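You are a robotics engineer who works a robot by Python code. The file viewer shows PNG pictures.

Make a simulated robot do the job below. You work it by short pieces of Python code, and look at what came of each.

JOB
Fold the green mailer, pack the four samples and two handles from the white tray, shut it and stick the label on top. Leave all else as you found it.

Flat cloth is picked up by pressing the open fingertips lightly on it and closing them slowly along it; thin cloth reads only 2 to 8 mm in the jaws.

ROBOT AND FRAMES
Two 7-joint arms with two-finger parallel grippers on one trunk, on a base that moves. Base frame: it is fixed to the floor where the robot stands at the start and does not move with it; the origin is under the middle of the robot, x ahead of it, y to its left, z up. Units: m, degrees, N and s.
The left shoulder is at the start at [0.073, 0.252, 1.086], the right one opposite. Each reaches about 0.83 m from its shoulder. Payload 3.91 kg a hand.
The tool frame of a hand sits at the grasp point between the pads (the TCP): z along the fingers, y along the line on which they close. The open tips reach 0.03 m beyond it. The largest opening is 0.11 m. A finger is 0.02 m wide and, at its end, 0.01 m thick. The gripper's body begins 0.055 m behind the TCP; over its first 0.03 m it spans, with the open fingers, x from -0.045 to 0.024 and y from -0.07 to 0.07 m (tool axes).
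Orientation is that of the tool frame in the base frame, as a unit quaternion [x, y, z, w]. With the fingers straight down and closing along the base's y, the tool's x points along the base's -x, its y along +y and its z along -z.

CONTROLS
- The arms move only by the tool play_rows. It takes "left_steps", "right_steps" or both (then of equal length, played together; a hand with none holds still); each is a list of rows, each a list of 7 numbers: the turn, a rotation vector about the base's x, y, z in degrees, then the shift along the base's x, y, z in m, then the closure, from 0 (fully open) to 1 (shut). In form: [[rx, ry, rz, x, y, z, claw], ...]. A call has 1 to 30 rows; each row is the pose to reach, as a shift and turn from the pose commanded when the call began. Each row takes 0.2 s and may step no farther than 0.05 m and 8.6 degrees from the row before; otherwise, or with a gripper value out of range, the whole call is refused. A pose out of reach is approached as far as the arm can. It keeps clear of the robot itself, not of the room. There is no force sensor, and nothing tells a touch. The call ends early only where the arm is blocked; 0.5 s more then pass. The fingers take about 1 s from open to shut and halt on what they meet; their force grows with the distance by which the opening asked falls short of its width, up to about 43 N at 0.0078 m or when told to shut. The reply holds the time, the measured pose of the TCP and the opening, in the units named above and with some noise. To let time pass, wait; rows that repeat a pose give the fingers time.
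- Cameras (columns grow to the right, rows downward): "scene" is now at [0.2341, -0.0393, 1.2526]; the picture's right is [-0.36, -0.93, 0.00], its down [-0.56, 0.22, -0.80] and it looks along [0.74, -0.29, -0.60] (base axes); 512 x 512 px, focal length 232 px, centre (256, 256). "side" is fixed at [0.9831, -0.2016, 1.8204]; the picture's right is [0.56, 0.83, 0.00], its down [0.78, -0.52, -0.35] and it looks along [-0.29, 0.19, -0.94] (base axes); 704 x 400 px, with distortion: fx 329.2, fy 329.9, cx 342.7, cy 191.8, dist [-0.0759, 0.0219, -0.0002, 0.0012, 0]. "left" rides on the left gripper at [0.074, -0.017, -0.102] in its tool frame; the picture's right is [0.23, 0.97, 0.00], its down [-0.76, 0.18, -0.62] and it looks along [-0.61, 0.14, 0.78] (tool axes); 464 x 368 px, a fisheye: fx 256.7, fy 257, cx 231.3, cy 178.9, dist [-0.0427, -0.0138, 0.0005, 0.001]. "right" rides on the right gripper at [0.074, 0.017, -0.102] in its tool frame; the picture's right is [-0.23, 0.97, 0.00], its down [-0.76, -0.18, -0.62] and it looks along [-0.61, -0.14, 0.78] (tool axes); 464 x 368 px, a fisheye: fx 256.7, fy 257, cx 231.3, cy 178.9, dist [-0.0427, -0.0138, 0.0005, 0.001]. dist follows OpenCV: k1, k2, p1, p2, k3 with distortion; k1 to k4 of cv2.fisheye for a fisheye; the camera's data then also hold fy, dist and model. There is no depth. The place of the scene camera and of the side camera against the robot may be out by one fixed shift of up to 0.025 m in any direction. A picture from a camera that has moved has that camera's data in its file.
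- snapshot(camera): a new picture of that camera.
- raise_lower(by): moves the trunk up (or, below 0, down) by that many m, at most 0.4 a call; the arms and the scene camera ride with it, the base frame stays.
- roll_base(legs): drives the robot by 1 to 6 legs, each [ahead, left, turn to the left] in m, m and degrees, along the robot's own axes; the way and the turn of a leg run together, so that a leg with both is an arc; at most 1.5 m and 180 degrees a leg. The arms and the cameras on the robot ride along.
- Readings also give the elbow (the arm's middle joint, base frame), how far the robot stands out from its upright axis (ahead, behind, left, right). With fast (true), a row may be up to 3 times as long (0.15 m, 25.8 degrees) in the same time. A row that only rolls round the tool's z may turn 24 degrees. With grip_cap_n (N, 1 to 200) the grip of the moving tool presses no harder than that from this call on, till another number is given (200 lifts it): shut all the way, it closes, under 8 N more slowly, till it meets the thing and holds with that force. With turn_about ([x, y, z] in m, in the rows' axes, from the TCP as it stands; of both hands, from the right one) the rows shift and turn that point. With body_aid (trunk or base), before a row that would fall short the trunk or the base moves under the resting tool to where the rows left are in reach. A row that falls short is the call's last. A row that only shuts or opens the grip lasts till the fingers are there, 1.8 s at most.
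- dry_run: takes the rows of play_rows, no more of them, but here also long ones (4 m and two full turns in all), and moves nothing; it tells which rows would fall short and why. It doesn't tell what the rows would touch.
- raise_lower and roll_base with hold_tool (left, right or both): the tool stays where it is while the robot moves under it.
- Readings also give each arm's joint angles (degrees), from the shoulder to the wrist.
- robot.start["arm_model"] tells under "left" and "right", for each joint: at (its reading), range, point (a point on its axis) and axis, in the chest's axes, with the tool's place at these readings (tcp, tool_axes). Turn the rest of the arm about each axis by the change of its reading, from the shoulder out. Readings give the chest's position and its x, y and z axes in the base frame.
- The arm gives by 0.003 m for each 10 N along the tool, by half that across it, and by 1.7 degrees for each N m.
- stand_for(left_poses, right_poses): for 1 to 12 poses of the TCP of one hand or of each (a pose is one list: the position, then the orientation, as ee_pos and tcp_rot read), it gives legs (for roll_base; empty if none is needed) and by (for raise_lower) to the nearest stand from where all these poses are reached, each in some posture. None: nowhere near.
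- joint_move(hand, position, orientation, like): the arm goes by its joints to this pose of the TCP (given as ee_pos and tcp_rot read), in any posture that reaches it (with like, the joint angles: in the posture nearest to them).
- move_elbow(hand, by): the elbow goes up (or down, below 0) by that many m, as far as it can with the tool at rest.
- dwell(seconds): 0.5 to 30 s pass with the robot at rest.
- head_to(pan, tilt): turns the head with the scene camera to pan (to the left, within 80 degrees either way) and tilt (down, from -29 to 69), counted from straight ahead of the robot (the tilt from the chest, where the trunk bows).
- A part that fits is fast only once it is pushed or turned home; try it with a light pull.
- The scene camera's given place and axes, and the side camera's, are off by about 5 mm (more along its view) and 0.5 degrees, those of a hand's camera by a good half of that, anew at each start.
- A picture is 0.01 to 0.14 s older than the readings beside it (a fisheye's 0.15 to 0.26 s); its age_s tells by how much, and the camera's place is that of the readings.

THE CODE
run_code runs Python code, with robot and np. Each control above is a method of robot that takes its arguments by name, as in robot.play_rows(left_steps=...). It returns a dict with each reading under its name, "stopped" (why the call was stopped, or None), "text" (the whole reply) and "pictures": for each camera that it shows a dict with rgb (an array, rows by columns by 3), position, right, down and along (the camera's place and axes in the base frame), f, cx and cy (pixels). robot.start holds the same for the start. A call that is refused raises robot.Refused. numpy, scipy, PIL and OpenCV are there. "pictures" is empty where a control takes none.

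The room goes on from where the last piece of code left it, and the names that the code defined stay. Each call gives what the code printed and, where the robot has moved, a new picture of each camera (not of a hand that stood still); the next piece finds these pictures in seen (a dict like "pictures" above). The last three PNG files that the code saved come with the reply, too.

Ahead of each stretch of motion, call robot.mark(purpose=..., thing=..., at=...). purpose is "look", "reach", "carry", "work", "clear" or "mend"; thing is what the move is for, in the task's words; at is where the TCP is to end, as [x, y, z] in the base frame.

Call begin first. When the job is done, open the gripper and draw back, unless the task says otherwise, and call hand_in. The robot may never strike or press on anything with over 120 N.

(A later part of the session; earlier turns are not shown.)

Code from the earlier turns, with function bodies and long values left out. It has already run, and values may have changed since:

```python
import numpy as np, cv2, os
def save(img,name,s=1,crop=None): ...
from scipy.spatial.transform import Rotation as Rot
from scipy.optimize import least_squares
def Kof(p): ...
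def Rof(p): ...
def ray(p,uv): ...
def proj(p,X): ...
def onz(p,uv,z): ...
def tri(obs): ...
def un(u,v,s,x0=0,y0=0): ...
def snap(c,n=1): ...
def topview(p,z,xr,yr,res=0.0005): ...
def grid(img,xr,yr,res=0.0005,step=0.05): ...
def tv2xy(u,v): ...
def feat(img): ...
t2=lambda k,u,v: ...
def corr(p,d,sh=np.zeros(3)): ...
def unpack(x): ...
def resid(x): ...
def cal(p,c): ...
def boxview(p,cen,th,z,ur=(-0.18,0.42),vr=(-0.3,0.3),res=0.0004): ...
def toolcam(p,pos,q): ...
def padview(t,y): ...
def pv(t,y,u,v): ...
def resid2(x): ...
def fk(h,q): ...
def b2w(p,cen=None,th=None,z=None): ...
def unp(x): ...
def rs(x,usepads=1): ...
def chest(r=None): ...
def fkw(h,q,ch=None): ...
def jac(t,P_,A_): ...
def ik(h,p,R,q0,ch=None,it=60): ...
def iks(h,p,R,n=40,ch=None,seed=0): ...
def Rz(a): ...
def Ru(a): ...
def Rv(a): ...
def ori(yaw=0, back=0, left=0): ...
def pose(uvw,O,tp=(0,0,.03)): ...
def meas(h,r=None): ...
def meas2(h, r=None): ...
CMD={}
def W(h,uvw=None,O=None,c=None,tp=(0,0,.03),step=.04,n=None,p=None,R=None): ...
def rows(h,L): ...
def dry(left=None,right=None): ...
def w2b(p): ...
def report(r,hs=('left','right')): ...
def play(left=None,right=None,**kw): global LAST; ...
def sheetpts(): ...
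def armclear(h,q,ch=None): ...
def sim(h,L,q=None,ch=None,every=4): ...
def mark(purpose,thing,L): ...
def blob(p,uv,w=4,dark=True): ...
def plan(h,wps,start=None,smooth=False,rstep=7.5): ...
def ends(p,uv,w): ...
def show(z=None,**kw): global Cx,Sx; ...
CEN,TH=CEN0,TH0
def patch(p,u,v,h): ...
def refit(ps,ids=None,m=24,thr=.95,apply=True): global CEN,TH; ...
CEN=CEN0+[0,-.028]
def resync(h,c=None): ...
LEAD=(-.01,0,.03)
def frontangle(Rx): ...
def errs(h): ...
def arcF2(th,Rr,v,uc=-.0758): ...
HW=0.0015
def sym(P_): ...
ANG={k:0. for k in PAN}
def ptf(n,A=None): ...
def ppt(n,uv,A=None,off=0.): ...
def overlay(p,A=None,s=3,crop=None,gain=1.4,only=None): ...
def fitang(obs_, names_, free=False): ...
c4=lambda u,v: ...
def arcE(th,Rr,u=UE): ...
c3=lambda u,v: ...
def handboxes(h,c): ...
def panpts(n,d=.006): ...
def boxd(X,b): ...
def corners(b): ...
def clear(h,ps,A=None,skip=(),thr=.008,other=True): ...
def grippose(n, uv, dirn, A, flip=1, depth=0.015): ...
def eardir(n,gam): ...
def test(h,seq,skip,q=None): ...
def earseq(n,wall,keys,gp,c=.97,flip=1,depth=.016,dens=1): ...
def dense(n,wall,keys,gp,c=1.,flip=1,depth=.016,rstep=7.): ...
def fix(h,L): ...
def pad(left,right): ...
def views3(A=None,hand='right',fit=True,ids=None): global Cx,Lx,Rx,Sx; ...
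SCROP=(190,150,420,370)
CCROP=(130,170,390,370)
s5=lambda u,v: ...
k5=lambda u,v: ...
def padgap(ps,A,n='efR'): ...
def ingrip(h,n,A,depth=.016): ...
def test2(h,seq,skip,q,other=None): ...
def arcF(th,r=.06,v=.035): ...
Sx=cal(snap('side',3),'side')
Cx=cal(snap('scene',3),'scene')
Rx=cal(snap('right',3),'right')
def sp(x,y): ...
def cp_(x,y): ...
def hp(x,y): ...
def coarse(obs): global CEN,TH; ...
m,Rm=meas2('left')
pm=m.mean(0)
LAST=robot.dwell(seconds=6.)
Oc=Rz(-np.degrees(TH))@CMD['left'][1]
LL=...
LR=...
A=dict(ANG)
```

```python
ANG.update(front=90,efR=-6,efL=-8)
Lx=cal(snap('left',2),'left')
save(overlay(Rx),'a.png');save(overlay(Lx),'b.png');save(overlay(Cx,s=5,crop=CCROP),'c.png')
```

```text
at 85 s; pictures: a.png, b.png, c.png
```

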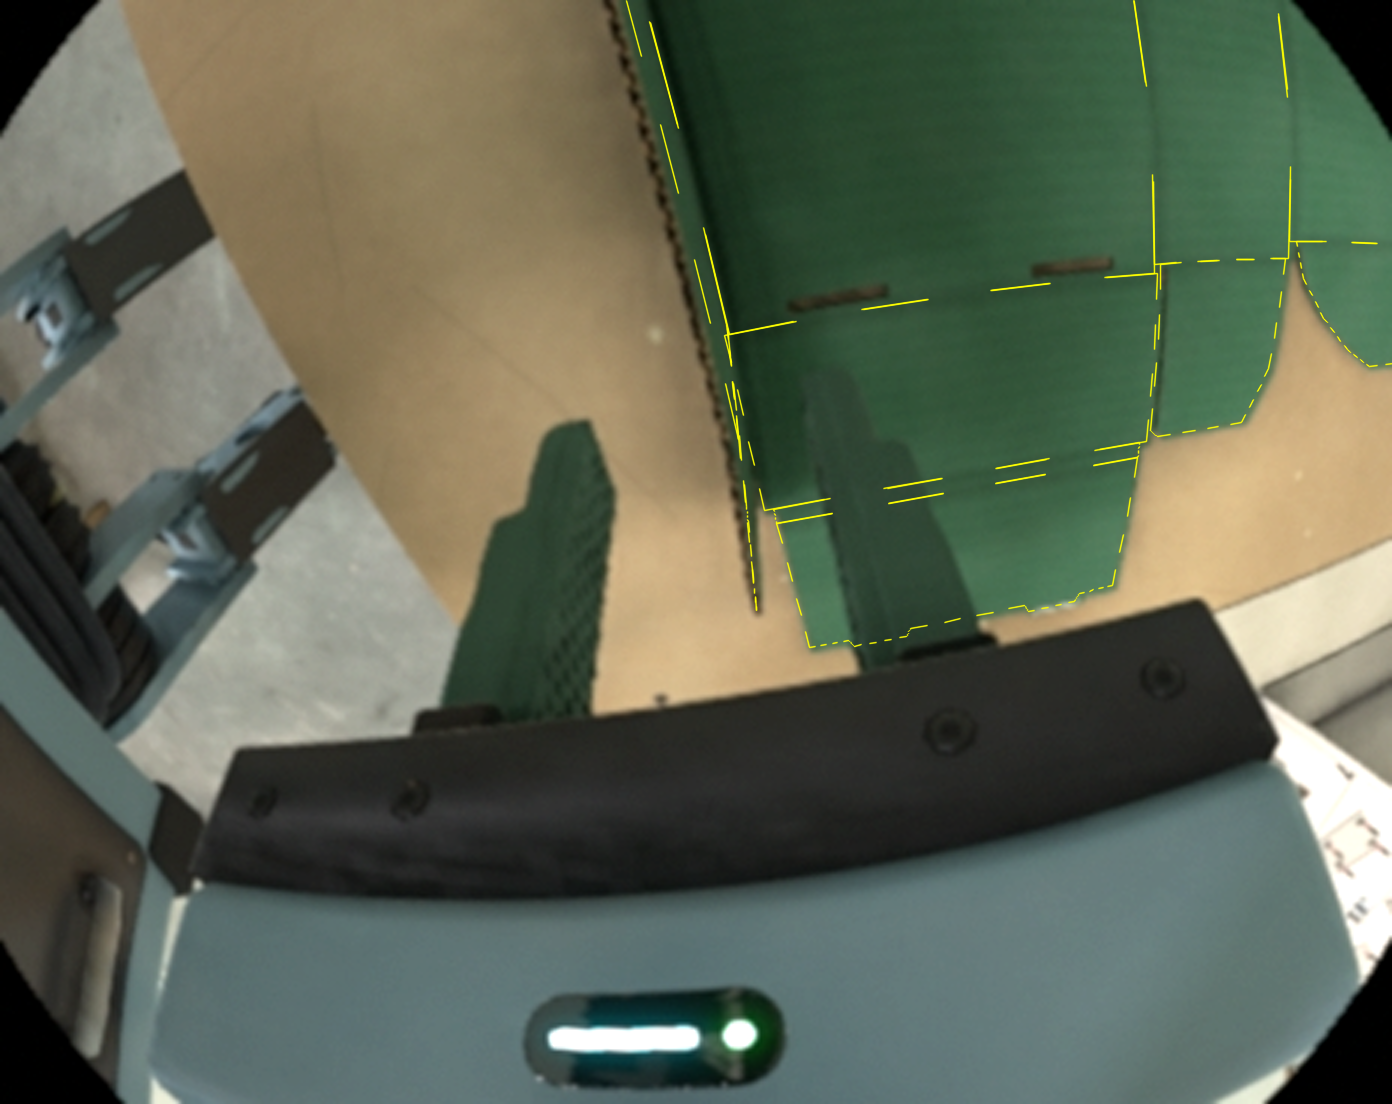

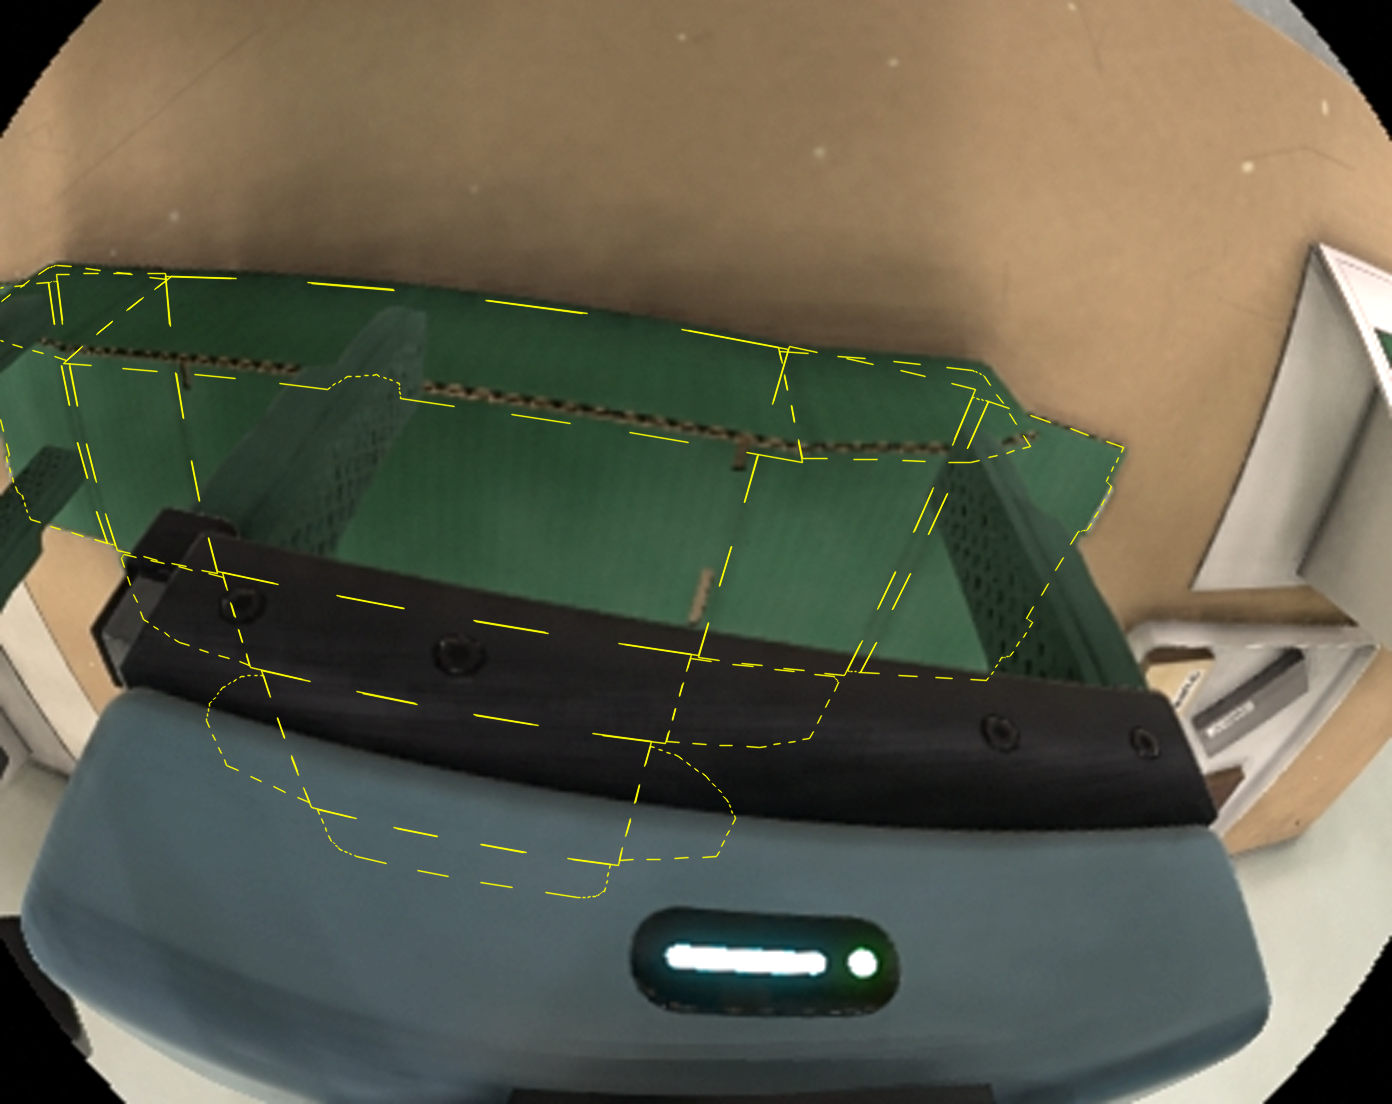

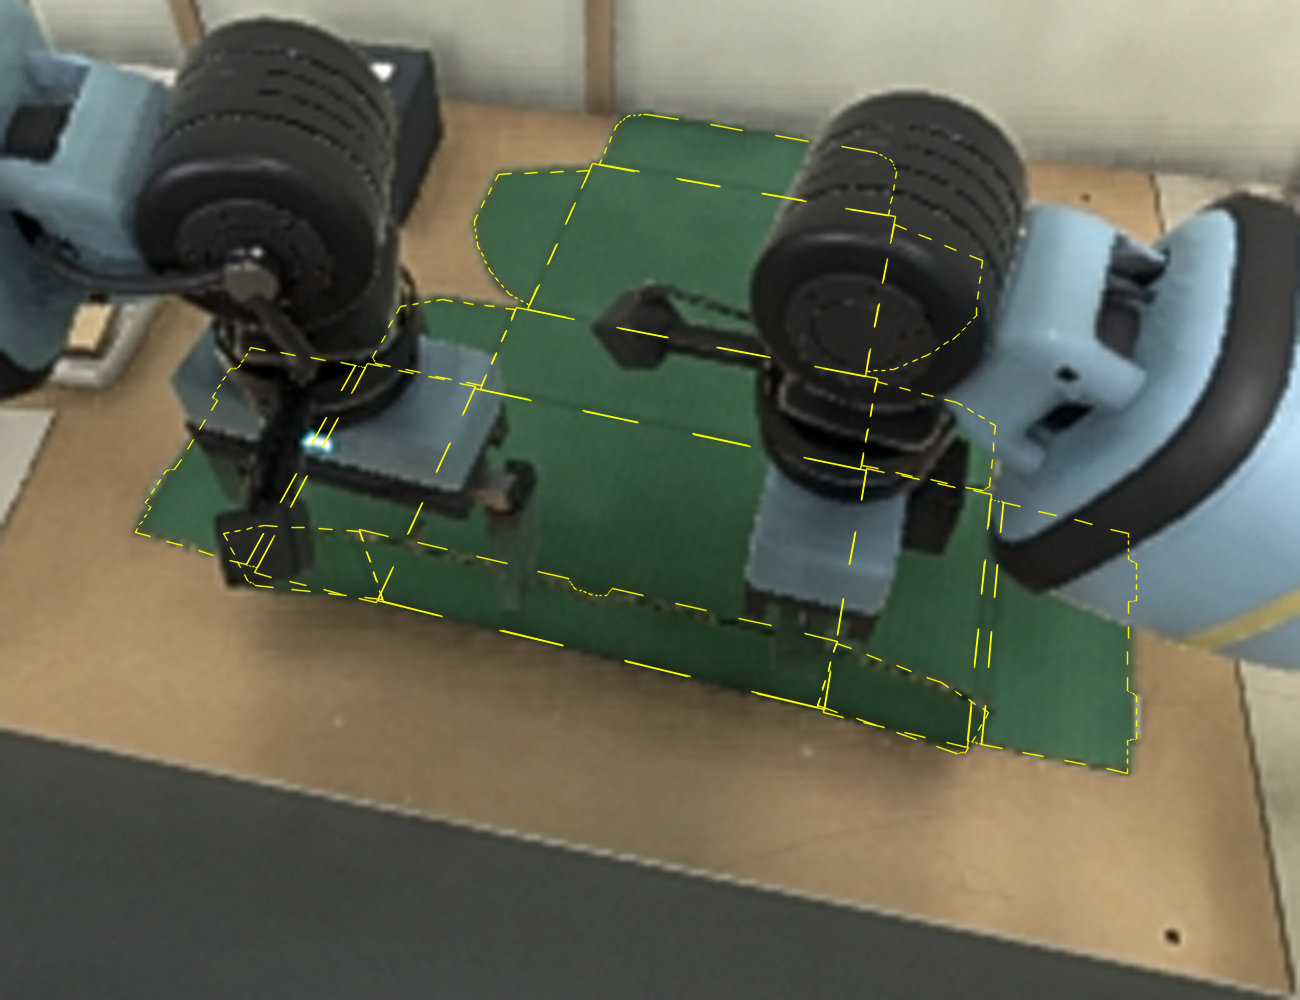

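```python
ANG.update(front=88.5,efR=-6,efL=-8)
LR=plan('right',[W('right',(-.0805,-.10,.042),ori(-90),c=.75,n=3),W('right',(-.0805,-.10,.042),ori(-90),c=1.,n=1)])
sim('right',LR,every=1)
for b in LR: print(clear('right',b,ANG,skip=('front','efR')))
CEN0,TH0=CEN.copy(),TH
nn=np.array([np.cos(np.radians(12.5)),np.sin(np.radians(12.5))]);ss=np.array([-nn[1],nn[0]])
CEN=.60*nn-.385*ss;TH=np.radians(10);CEN1,TH1=CEN.copy(),TH;print(CEN)
LR2=plan('right',[W('right',(-.0805,-.10,.043),ori(-90),c=1.,n=6)],start=LR[-1])
LL2=plan('left',[W('left',(-.04,.11,.11),ori(0),n=3),W('left',(.0,.075,.095),ori(0),n=3)])
q=sim('right',LR+LR2,every=2);sim('left',LL2,every=2)
for a,b in zip(LL2,LR2): print(clear('right',b,ANG,skip=('front','efR'),other=a))
hold=[*pose((.005,.05,0.),ori(0)),0.]
print(clear('right',LR2[-1],ANG,skip=('front','efR'),other=hold))
CEN,TH=CEN0.copy(),TH0
```

```text
right 0 [  65.   11.  -68.  102.   56. -108.  171.] err 0.0000 elbow [ 0.64 -0.61  1.06] sheet 0.39
  right 1 [  63.   12.  -69.  101.   55. -106.  170.] err 0.0000 elbow [ 0.63 -0.61  1.05] sheet 0.38
  right 2 [  62.   12.  -70.   99.   53. -104.  169.] err 0.0000 elbow [ 0.63 -0.62  1.05] sheet 0.38
  right 3 [  62.   12.  -70.   99.   53. -104.  169.] err 0.0000 elbow [ 0.63 -0.62  1.05] sheet 0.38
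right max err 0.0000 min sheet clearance 0.384
{'cam/other rail': 9}
{'cam/other rail': 9}
{'cam/other rail': 10}
{'cam/other rail': 10}
[ 0.6691 -0.246 ]
  right 1 [  63.   12.  -69.  101.   55. -106.  170.] err 0.0000 elbow [ 0.63 -0.61  1.05] sheet 0.38
  right 3 [  62.   12.  -70.   99.   53. -104.  169.] err 0.0000 elbow [ 0.63 -0.62  1.05] sheet 0.38
  right 5 [  60.   14.  -71.  105.   53. -105.  171.] err 0.0001 elbow [ 0.62 -0.63  1.04] sheet 0.39
  right 7 [  57.   16.  -70.  111.   51. -108.  172.] err 0.0000 elbow [ 0.61 -0.64  1.03] sheet 0.40
  right 9 [  53.   17.  -68.  116.   49. -111.  172.] err 0.0000 elbow [ 0.59 -0.65  1.01] sheet 0.42
right max err 0.0001 min sheet clearance 0.384
  left 1 [  84.   46.  -86.  125. -104.   90. -104.] err 0.0001 elbow [0.47 0.13 1.18] sheet 0.12
  left 3 [  84.   43.  -86.  122. -104.   90. -102.] err 0.0000 elbow [0.49 0.12 1.17] sheet 0.11
  left 5 [  84.   38.  -87.  115. -105.   89. -103.] err 0.0000 elbow [0.51 0.1  1.17] sheet 0.10
left max err 0.0002 min sheet clearance 0.097
{'cam/other rail': 11}
{}
{}
{'cam/other rail': 11}
{'cam/other fing-1': 10, 'cam/other rail': 5}
{}
{'cam/other flange': 10, 'cam/other cam': 9, 'cam/other drum': -1}
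at 85 s; pictures: none, as the robot has not moved
```

```python
LL=plan('left',[W('left',(-.10,.105,.112),ori(0),n=3)])
mark('reach','front wall of the green mailer',LR)
play(left=LL,right=LR,grip_cap_n=200)
errs('right')
if LAST['right_grip_width']<.005:
    CEN,TH=CEN1.copy(),TH1
    LL2=plan('left',[W('left',(-.02,.125,.11),ori(0),n=3),W('left',(.005,.10,.10),ori(0),n=3)])
    for a,b in zip(LL2,LR2): print(clear('right',b,ANG,skip=('front','efR'),other=a))
    mark('carry','green mailer',LR2)
    play(left=LL2,right=LR2)
    errs('right')
    views3(None,'right',fit=True)
```

```text
t 86.9 stopped None {"left joints allow a turn about the tool's z of": [60.0, -290.0], "right joints allow a turn about the tool's z of": [10.0, -350.0]}
left tip(box) [-0.0988  0.1044  0.1102] err mm [ 1.1 -0.6 -1.8] deg [-0.  -0.2 -0. ] grip 0.1099 q [  85   49  -86  122 -103   89 -111] elbow [0.46 0.15 1.18]
right tip(box) [-0.0798 -0.0989  0.0433] err mm [0.6 1.1 1.3] deg [-0.  -0.2  0.1] grip 0.0025 q [  62   11  -70   99   53 -104  169] elbow [ 0.62 -0.61  1.04]
right err mm [[0.6, 1.1, 1.3], [1.0, 1.2, 0.8], [0.1, 1.5, 0.9]] [0.6 1.3 1. ] deg [[-0.0, -0.2, 0.1], [-0.1, 0.1, 0.1], [-0.1, -0.1, -0.0]]
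{}
{}
{}
{}
{}
{}
t 88.6 stopped None {"left joints allow a turn about the tool's z of": [60.0, -290.0], "right joints allow a turn about the tool's z of": [0.0, -360.0]}
left tip(box) [0.0041 0.0989 0.0991] err mm [-1.1 -1.1 -0.9] deg [-0.  -0.2  0.2] grip 0.1099 q [  84   41  -86  115 -105   89 -106] elbow [0.49 0.12 1.17]
right tip(box) [-0.0809 -0.1004  0.0437] err mm [-0.6 -0.3  0.7] deg [-0.1 -0.2 -0.2] grip 0.0025 q [  54   17  -69  116   49 -110  173] elbow [ 0.6  -0.65  1.02]
right err mm [[-0.6, -0.3, 0.7], [0.5, 0.9, 1.0], [-0.8, 1.1, -0.4]] [-0.3  0.5  0.4] deg [[-0.1, -0.2, -0.2], [-0.2, -0.1, -0.1], [-0.0, -0.1, -0.1]]
refit n 20 shift mm [-0.2 -1. ] deg -0.08 med res 0.0001
CEN [ 0.6691 -0.247 ] 9.918235031530468
at 89 s; pictures: scene, right, left, side, a.png, b.png, c.png
```

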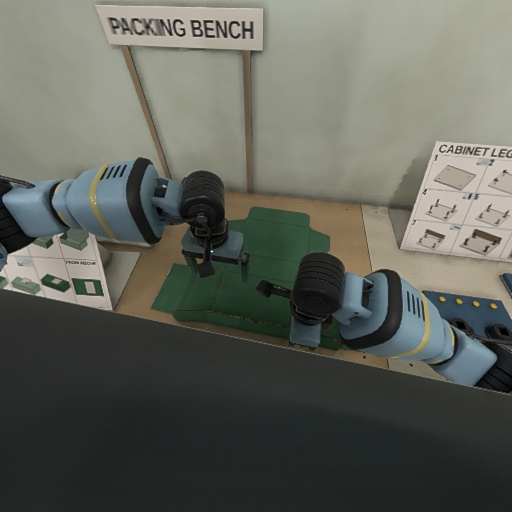

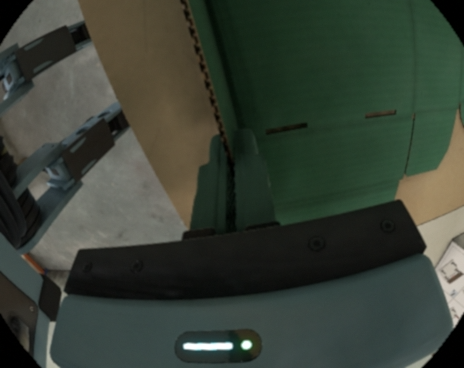

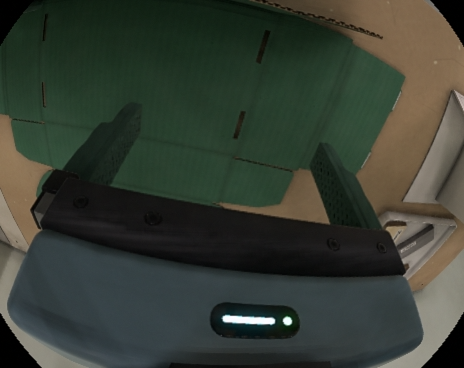

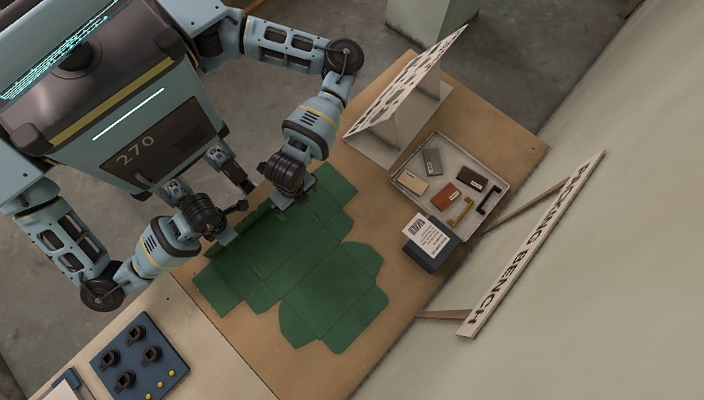

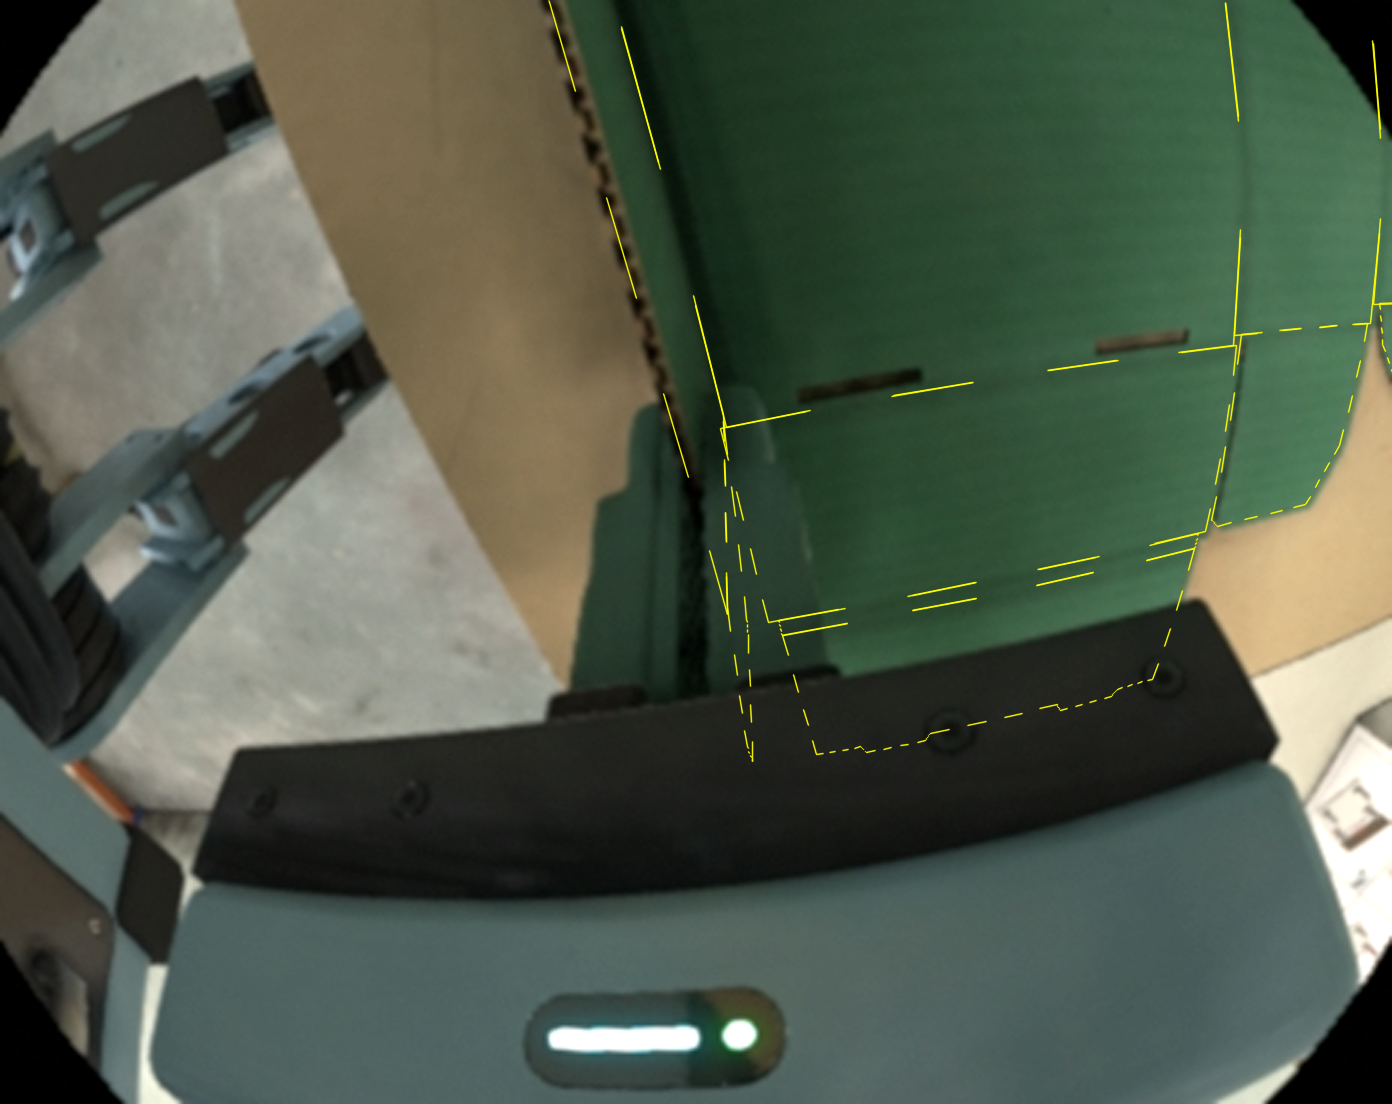

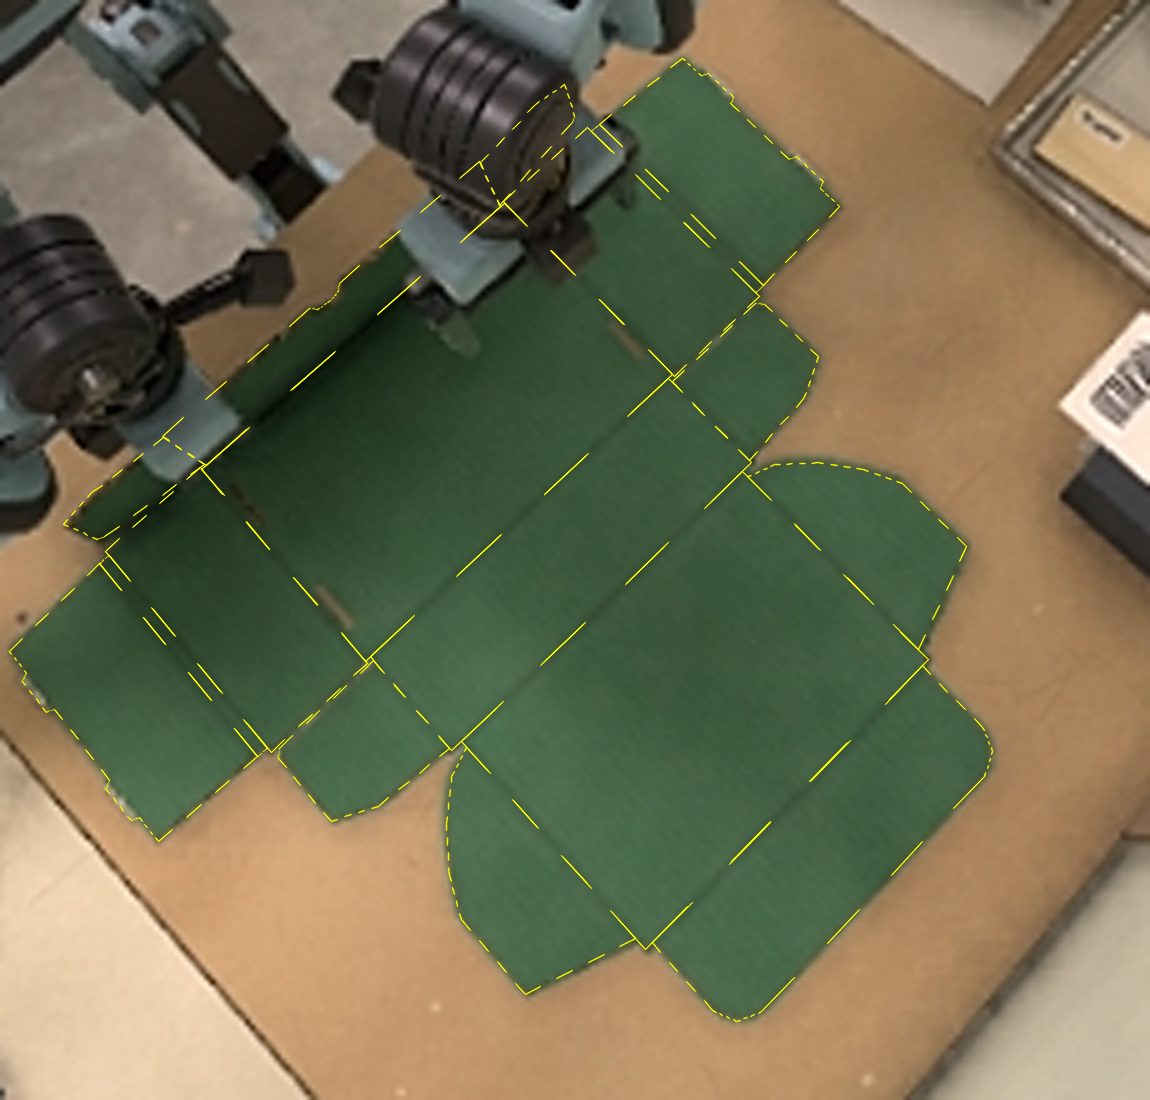

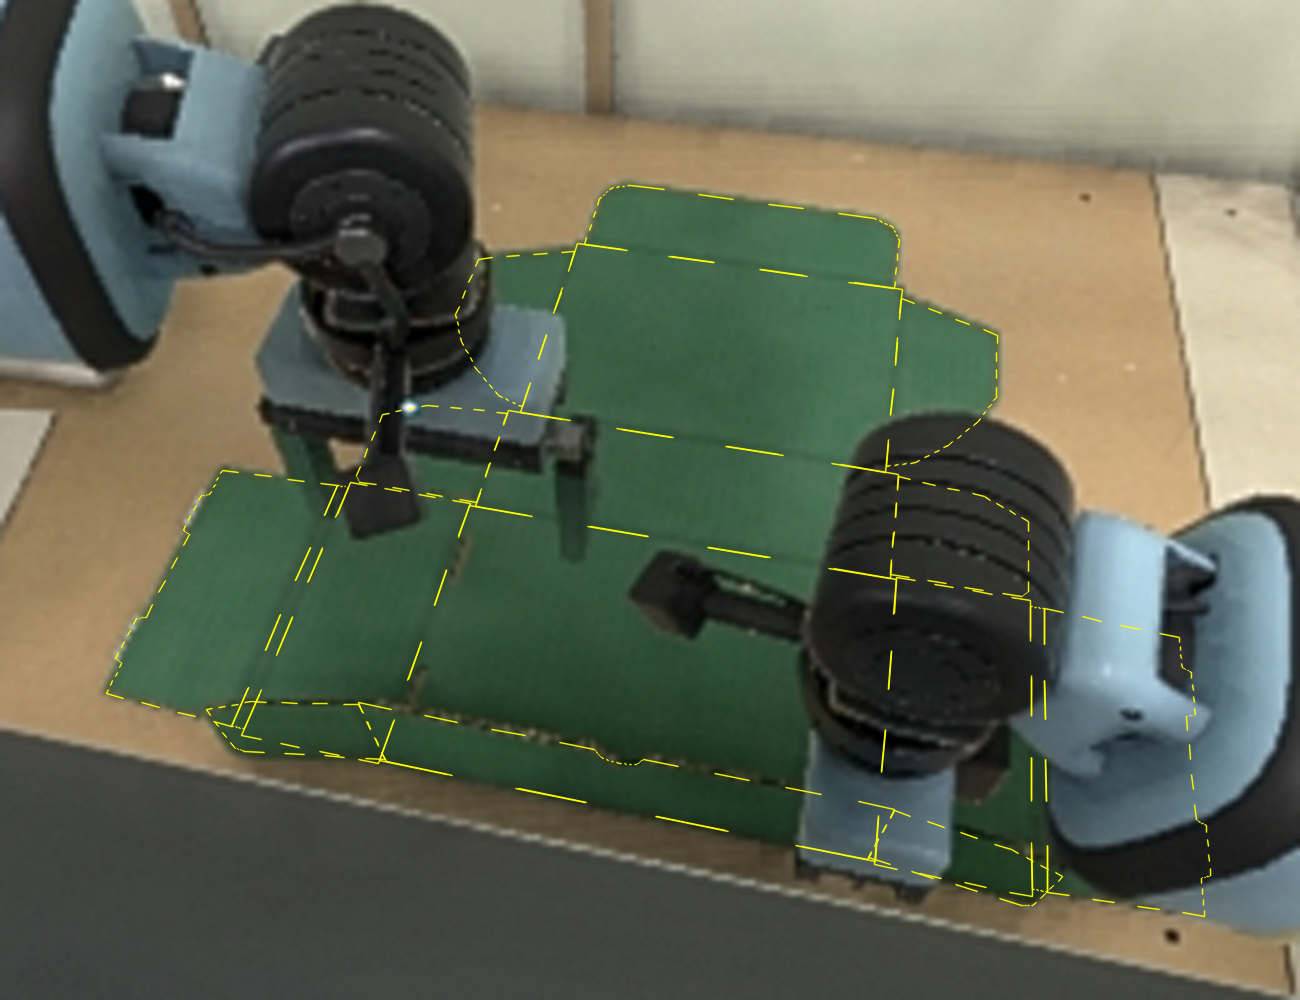

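```python
SCROP=(170,140,400,360)
ANG.update(front=89)
def shiftseq(sq,d):
    dw=Rz(np.degrees(TH))@np.array(d,float)
    return [(l,A,[ps[0]+dw,ps[1],ps[2]]) for l,A,ps in sq]
GE=(-.1305,-.177)
sq=shiftseq(earseq('efR','front',[(89,a,90) for a in (14,21,28,35,42,49,56,63,70,77,84,91,98,105,112,119,126,133,140,147,154)],GE,c=1.,flip=1),(-.0015,0,0))
p,R,c=CMD['right']
L0=plan('right',[W('right',p=p,R=R,c=.72,n=1)])
L1=plan('right',[W('right',(-.080,-.14,.043),ori(-84),c=.62,n=2),W('right',p=sq[0][2][0],R=sq[0][2][1],c=.62,n=2)],start=L0[-1])
q=sim('right',L0+L1,every=1)
hold=[*pose((.005,.052,0.),ori(0)),0.]
test2('right',sq[::2],('efR',),q,other=hold)
```

```text
right 0 [  53.   17.  -68.  116.   49. -111.  172.] err 0.0001 elbow [ 0.6  -0.65  1.01] sheet 0.42
  right 1 [  53.   21.  -68.  119.   50. -110.  168.] err 0.0000 elbow [ 0.6  -0.67  1.02] sheet 0.44
  right 2 [  53.   25.  -67.  121.   51. -109.  165.] err 0.0000 elbow [ 0.59 -0.7   1.02] sheet 0.46
  right 3 [  53.   28.  -67.  122.   52. -107.  159.] err 0.0000 elbow [ 0.59 -0.71  1.03] sheet 0.47
  right 4 [  54.   31.  -67.  122.   52. -105.  153.] err 0.0000 elbow [ 0.59 -0.73  1.04] sheet 0.49
right max err 0.0001 min sheet clearance 0.415
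(89, 14, 90) tcp [-0.067 -0.175  0.068] [  54   31  -67  122   52 -105  153] e0.000 elb [ 0.59 -0.73  1.04] {}
(89, 28, 90) tcp [-0.053 -0.17   0.068] [  57   31  -70  119   54 -103  140] e0.000 elb [ 0.61 -0.73  1.05] {}
(89, 42, 90) tcp [-0.042 -0.162  0.069] [  60   30  -72  116   56 -101  126] e0.000 elb [ 0.62 -0.72  1.06] {}
(89, 56, 90) tcp [-0.033 -0.151  0.069] [ 63  28 -74 114  57 -99 112] e0.000 elb [ 0.63 -0.71  1.07] {}
(89, 70, 90) tcp [-0.026 -0.139  0.069] [ 66  26 -77 111  59 -97  99] e0.000 elb [ 0.63 -0.7   1.07] {}
(89, 84, 90) tcp [-0.023 -0.125  0.069] [ 68  24 -79 109  60 -96  87] e0.000 elb [ 0.64 -0.68  1.08] {}
(89, 98, 90) tcp [-0.023 -0.111  0.069] [ 70  22 -82 108  61 -95  74] e0.000 elb [ 0.65 -0.67  1.09] {}
(89, 112, 90) tcp [-0.027 -0.097  0.069] [ 72  20 -84 107  62 -94  62] e0.000 elb [ 0.65 -0.66  1.09] {}
(89, 126, 90) tcp [-0.034 -0.085  0.069] [ 73  18 -86 107  63 -92  51] e0.000 elb [ 0.66 -0.65  1.1 ] {}
(89, 140, 90) tcp [-0.043 -0.075  0.069] [ 75  17 -88 107  63 -91  40] e0.000 elb [ 0.66 -0.64  1.1 ] {'cube/other body': 13, 'drum/other drum': 10}
(89, 154, 90) tcp [-0.055 -0.067  0.068] [ 76  15 -91 108  64 -90  29] e0.000 elb [ 0.66 -0.63  1.11] {'fing+1/front': 4}
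at 89 s; pictures: none, as the robot has not moved
```

```python
mark('reach','front right ear of the green mailer',L1)
play(right=L0)
LL=plan('left',[W('left',(.005,.088,.03),ori(0),n=2),W('left',(.005,.085,.006),ori(0),n=1),W('left',(.005,.085,-.001),ori(0),n=1)])
play(left=LL,right=L1)
play(right=[sq[0][2]],grip_cap_n=12)
ANG['efR']=14
errs('left');errs('right')
views3(None,'right',fit=True)
```

```text
t 89.1 stopped None {"right joints allow a turn about the tool's z of": [0.0, -360.0]}
left tip(box) [0.0042 0.1002 0.0991] err mm [-1.  -0.8 -0.9] deg [-0.  -0.2  0.2] grip 0.1099 q [  84   41  -86  115 -105   89 -106] elbow [0.49 0.12 1.17]
right tip(box) [-0.0806 -0.0994  0.0437] err mm [-0.5 -0.2  0.7] deg [-0.1 -0.1 -0.2] grip 0.0303 q [  54   17  -69  116   49 -110  173] elbow [ 0.6  -0.65  1.02]
t 91.0 stopped None {"left joints allow a turn about the tool's z of": [70.0, -310.0], "right joints allow a turn about the tool's z of": [30.0, -350.0]}
left tip(box) [0.0039 0.085  0.0041] err mm [-1.2 -0.   5.1] deg [-0.  -0.1  0.3] grip 0.1099 q [  75   37  -91  107 -115   80 -107] elbow [0.5  0.09 1.13]
right tip(box) [-0.0654 -0.1741  0.039 ] err mm [0.7 1.1 0.8] deg [ 0.1 -0.  -0.2] grip 0.0415 q [  54   31  -67  122   52 -104  153] elbow [ 0.59 -0.73  1.04]
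t 93.8 stopped None {"right joints allow a turn about the tool's z of": [30.0, -350.0]}
left tip(box) [0.0042 0.0849 0.0041] err mm [-1.  -0.1  5.1] deg [-0.  -0.2  0.3] grip 0.1099 q [  75   37  -91  107 -115   80 -107] elbow [0.5  0.09 1.13]
right tip(box) [-0.0658 -0.1739  0.039 ] err mm [0.3 1.2 0.8] deg [0.2 0.  0.2] grip 0.0024 q [  54   31  -67  122   52 -104  153] elbow [ 0.59 -0.73  1.04]
left err mm [[-1.0, -0.1, 5.1], [-1.4, 0.5, 4.2], [-1.9, 0.7, 2.9]] [-1.4  0.4  4.1] deg [[-0.0, -0.2, 0.3], [0.0, -0.3, 0.3], [0.0, -0.3, 0.4]]
right err mm [[0.3, 1.2, 0.8], [1.5, -1.2, 0.5], [-0.5, -0.1, -0.7]] [ 0.4 -0.   0.2] deg [[0.2, 0.0, 0.2], [-0.0, 0.1, 0.1], [0.1, 0.1, 0.2]]
refit n 17 shift mm [ 0.7 -0.1] deg 0.08 med res 0.0002
CEN [ 0.6697 -0.2471] 9.999971294883743
at 94 s; pictures: scene, right, left, side, a.png, b.png, c.png
```

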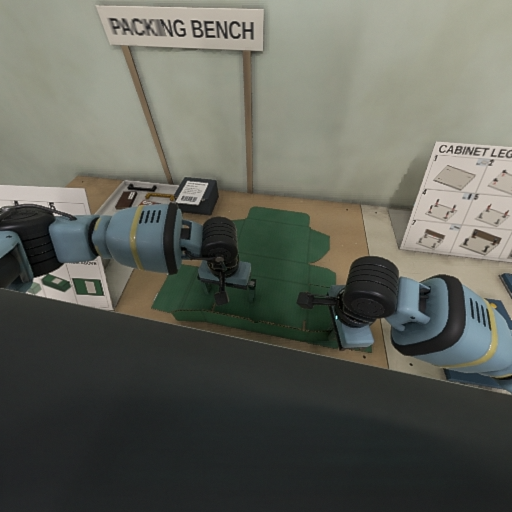

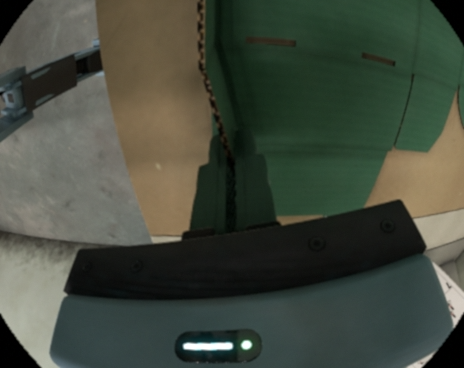

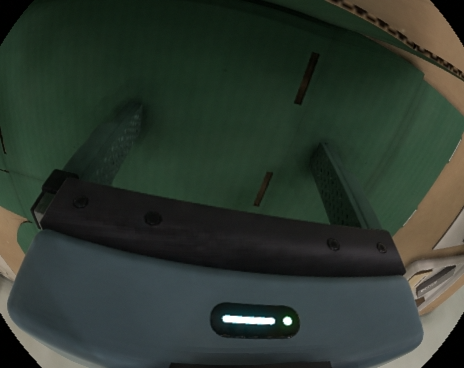

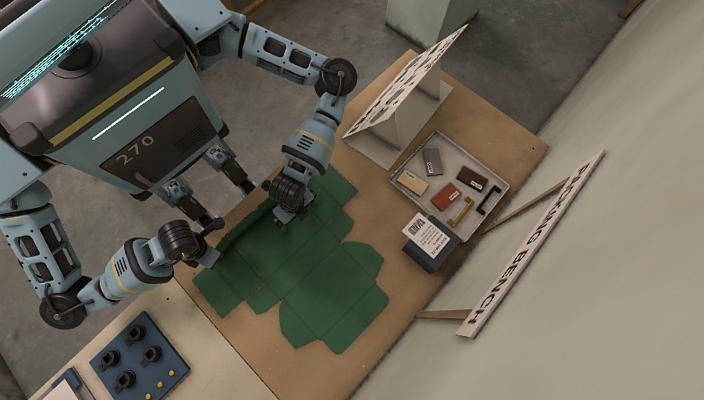

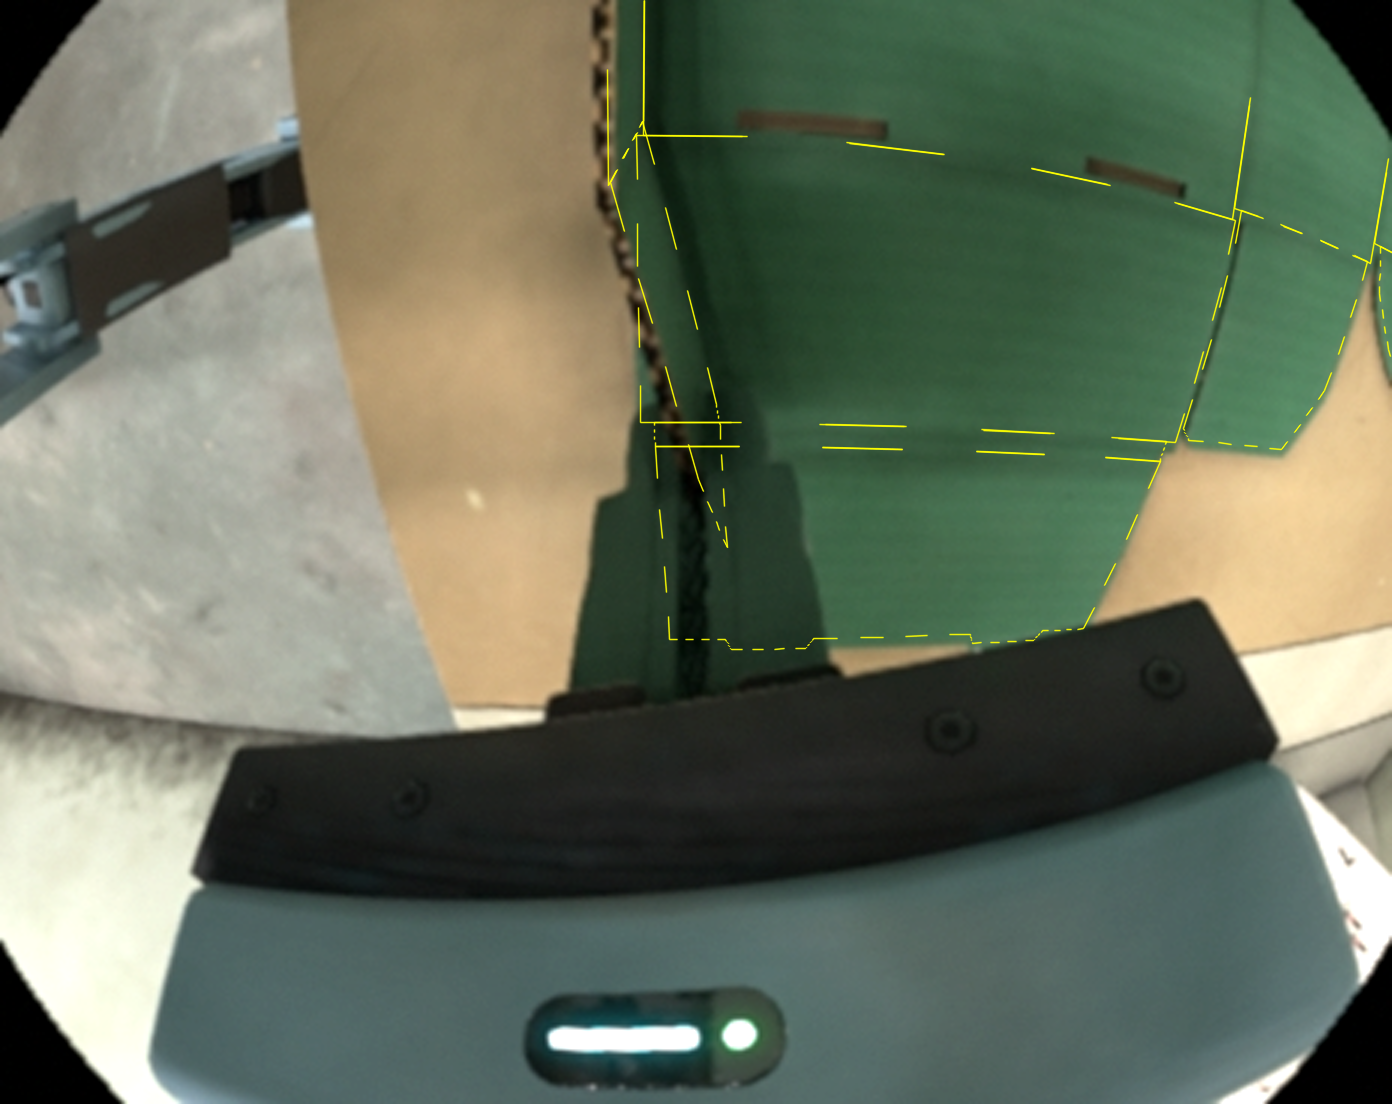

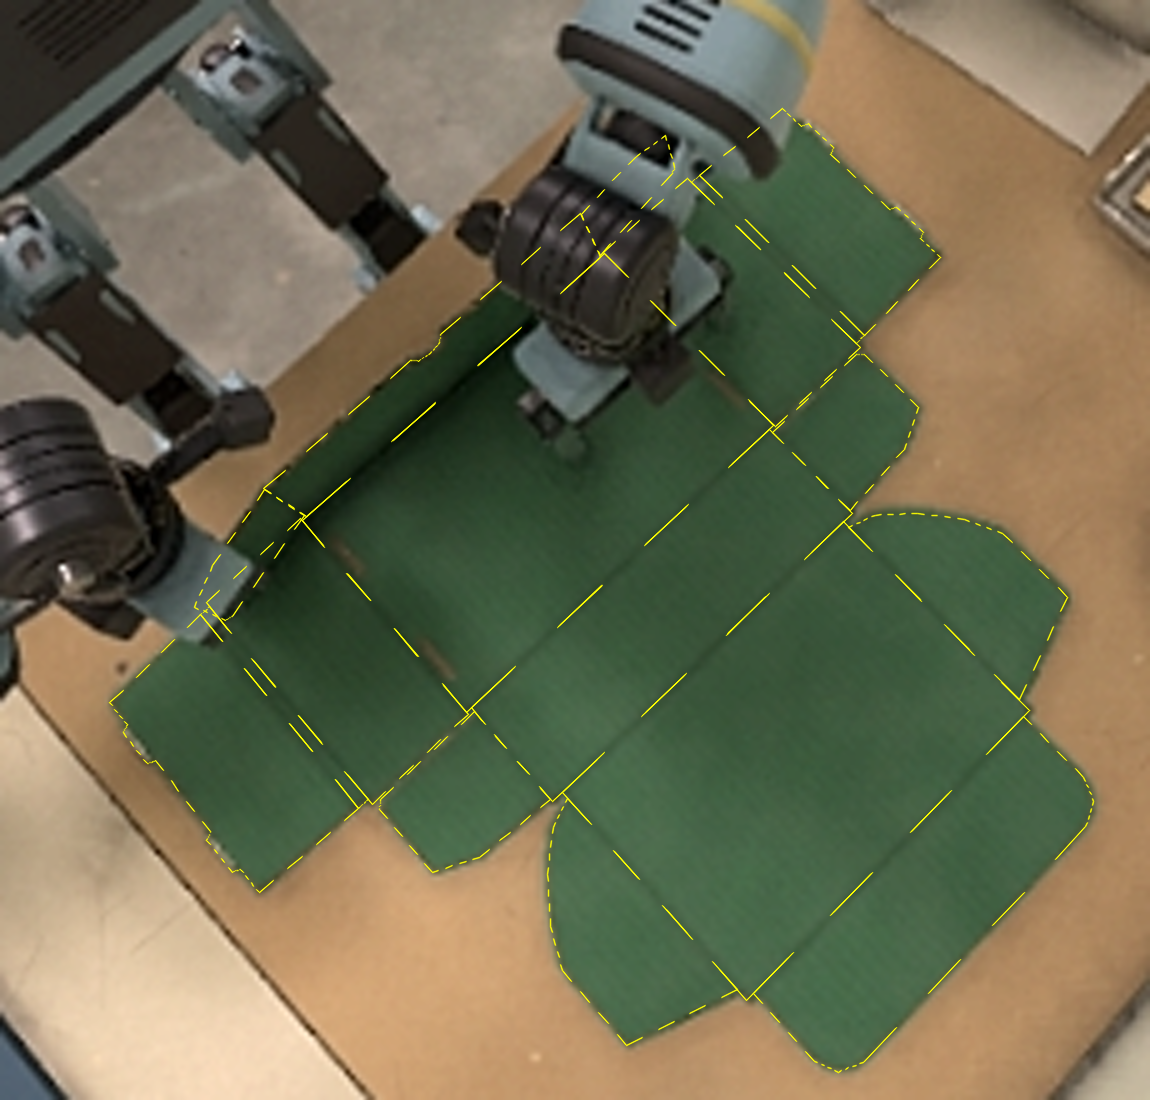

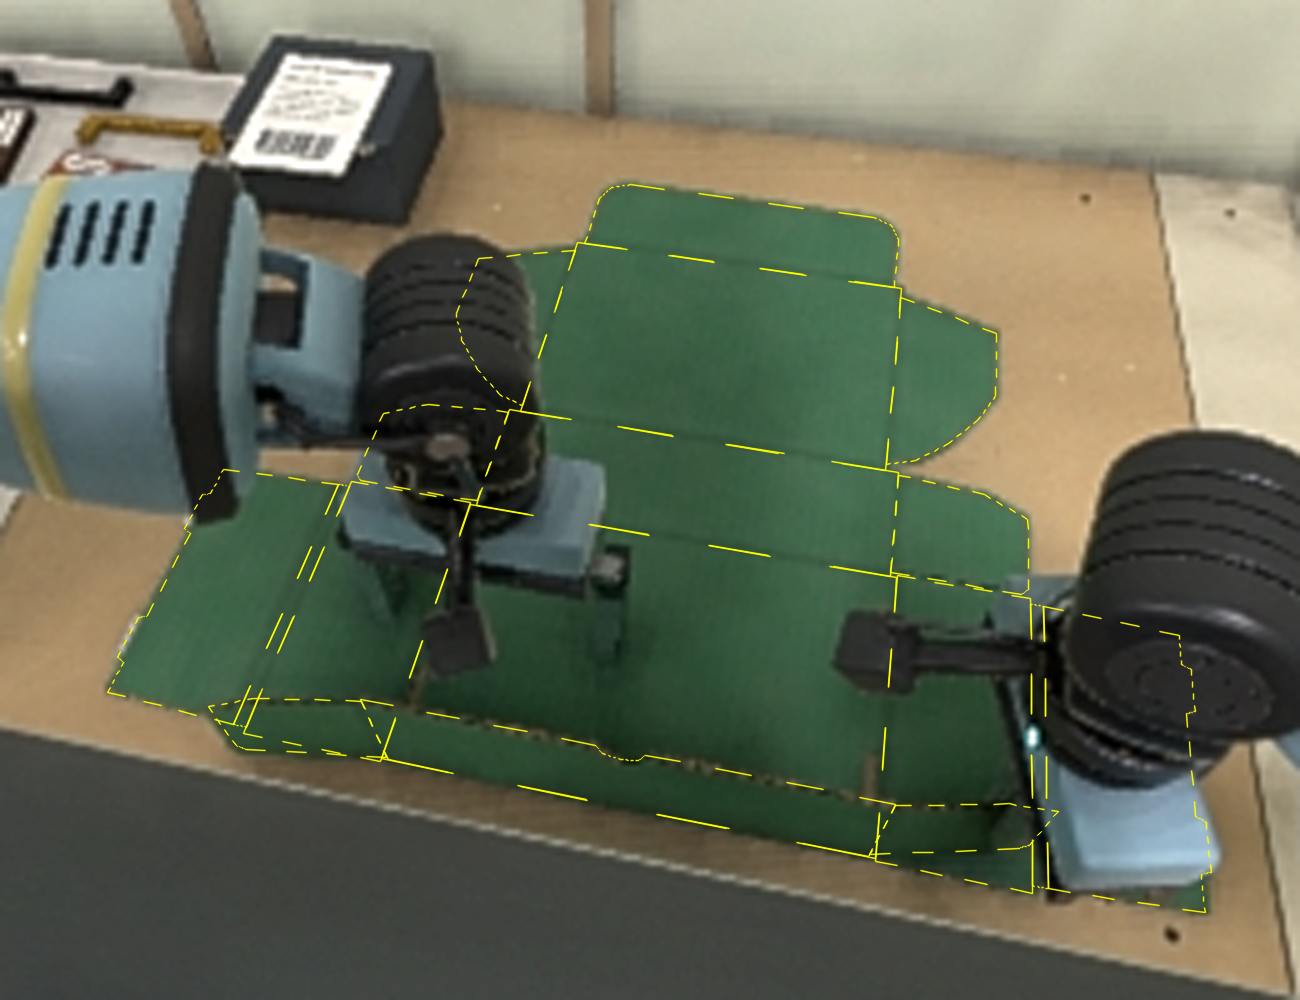

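```python
L=[s_[2] for s_ in sq[1:]]
mark('work','front right ear of the green mailer',L)
play(right=L)
ANG['efR']=154
errs('left');errs('right')
views3(None,'right',fit=True)
```

```text
t 98.2 stopped None {"right joints allow a turn about the tool's z of": [160.0, -210.0]}
left tip(box) [0.0039 0.085  0.0041] err mm [-0.8 -0.2  5.1] deg [ 0.1 -0.4  0.3] grip 0.1099 q [  75   37  -91  107 -115   80 -107] elbow [0.5  0.09 1.13]
right tip(box) [-0.055  -0.0681  0.0381] err mm [ 0.3 -1.4 -0.3] deg [ 0.  -0.3  0.4] grip 0.0026 q [ 76  15 -91 108  64 -91  28] elbow [ 0.66 -0.63  1.11]
left err mm [[-0.8, -0.2, 5.1], [-1.0, 0.4, 4.4], [-1.8, 0.5, 3.0]] [-1.2  0.2  4.2] deg [[0.1, -0.4, 0.3], [0.0, -0.4, 0.4], [-0.0, -0.3, 0.5]]
right err mm [[0.3, -1.4, -0.3], [-0.1, -0.7, 0.6], [-1.1, -0.5, -0.4]] [-0.3 -0.9 -0.1] deg [[0.0, -0.3, 0.4], [0.1, -0.3, 0.5], [-0.0, -0.1, 0.5]]
refit n 18 shift mm [ 0.3 -0.1] deg 0.10 med res 0.0002
CEN [ 0.6701 -0.2471] 10.09795304659271
at 98 s; pictures: scene, right, side, a.png, b.png, c.png
```

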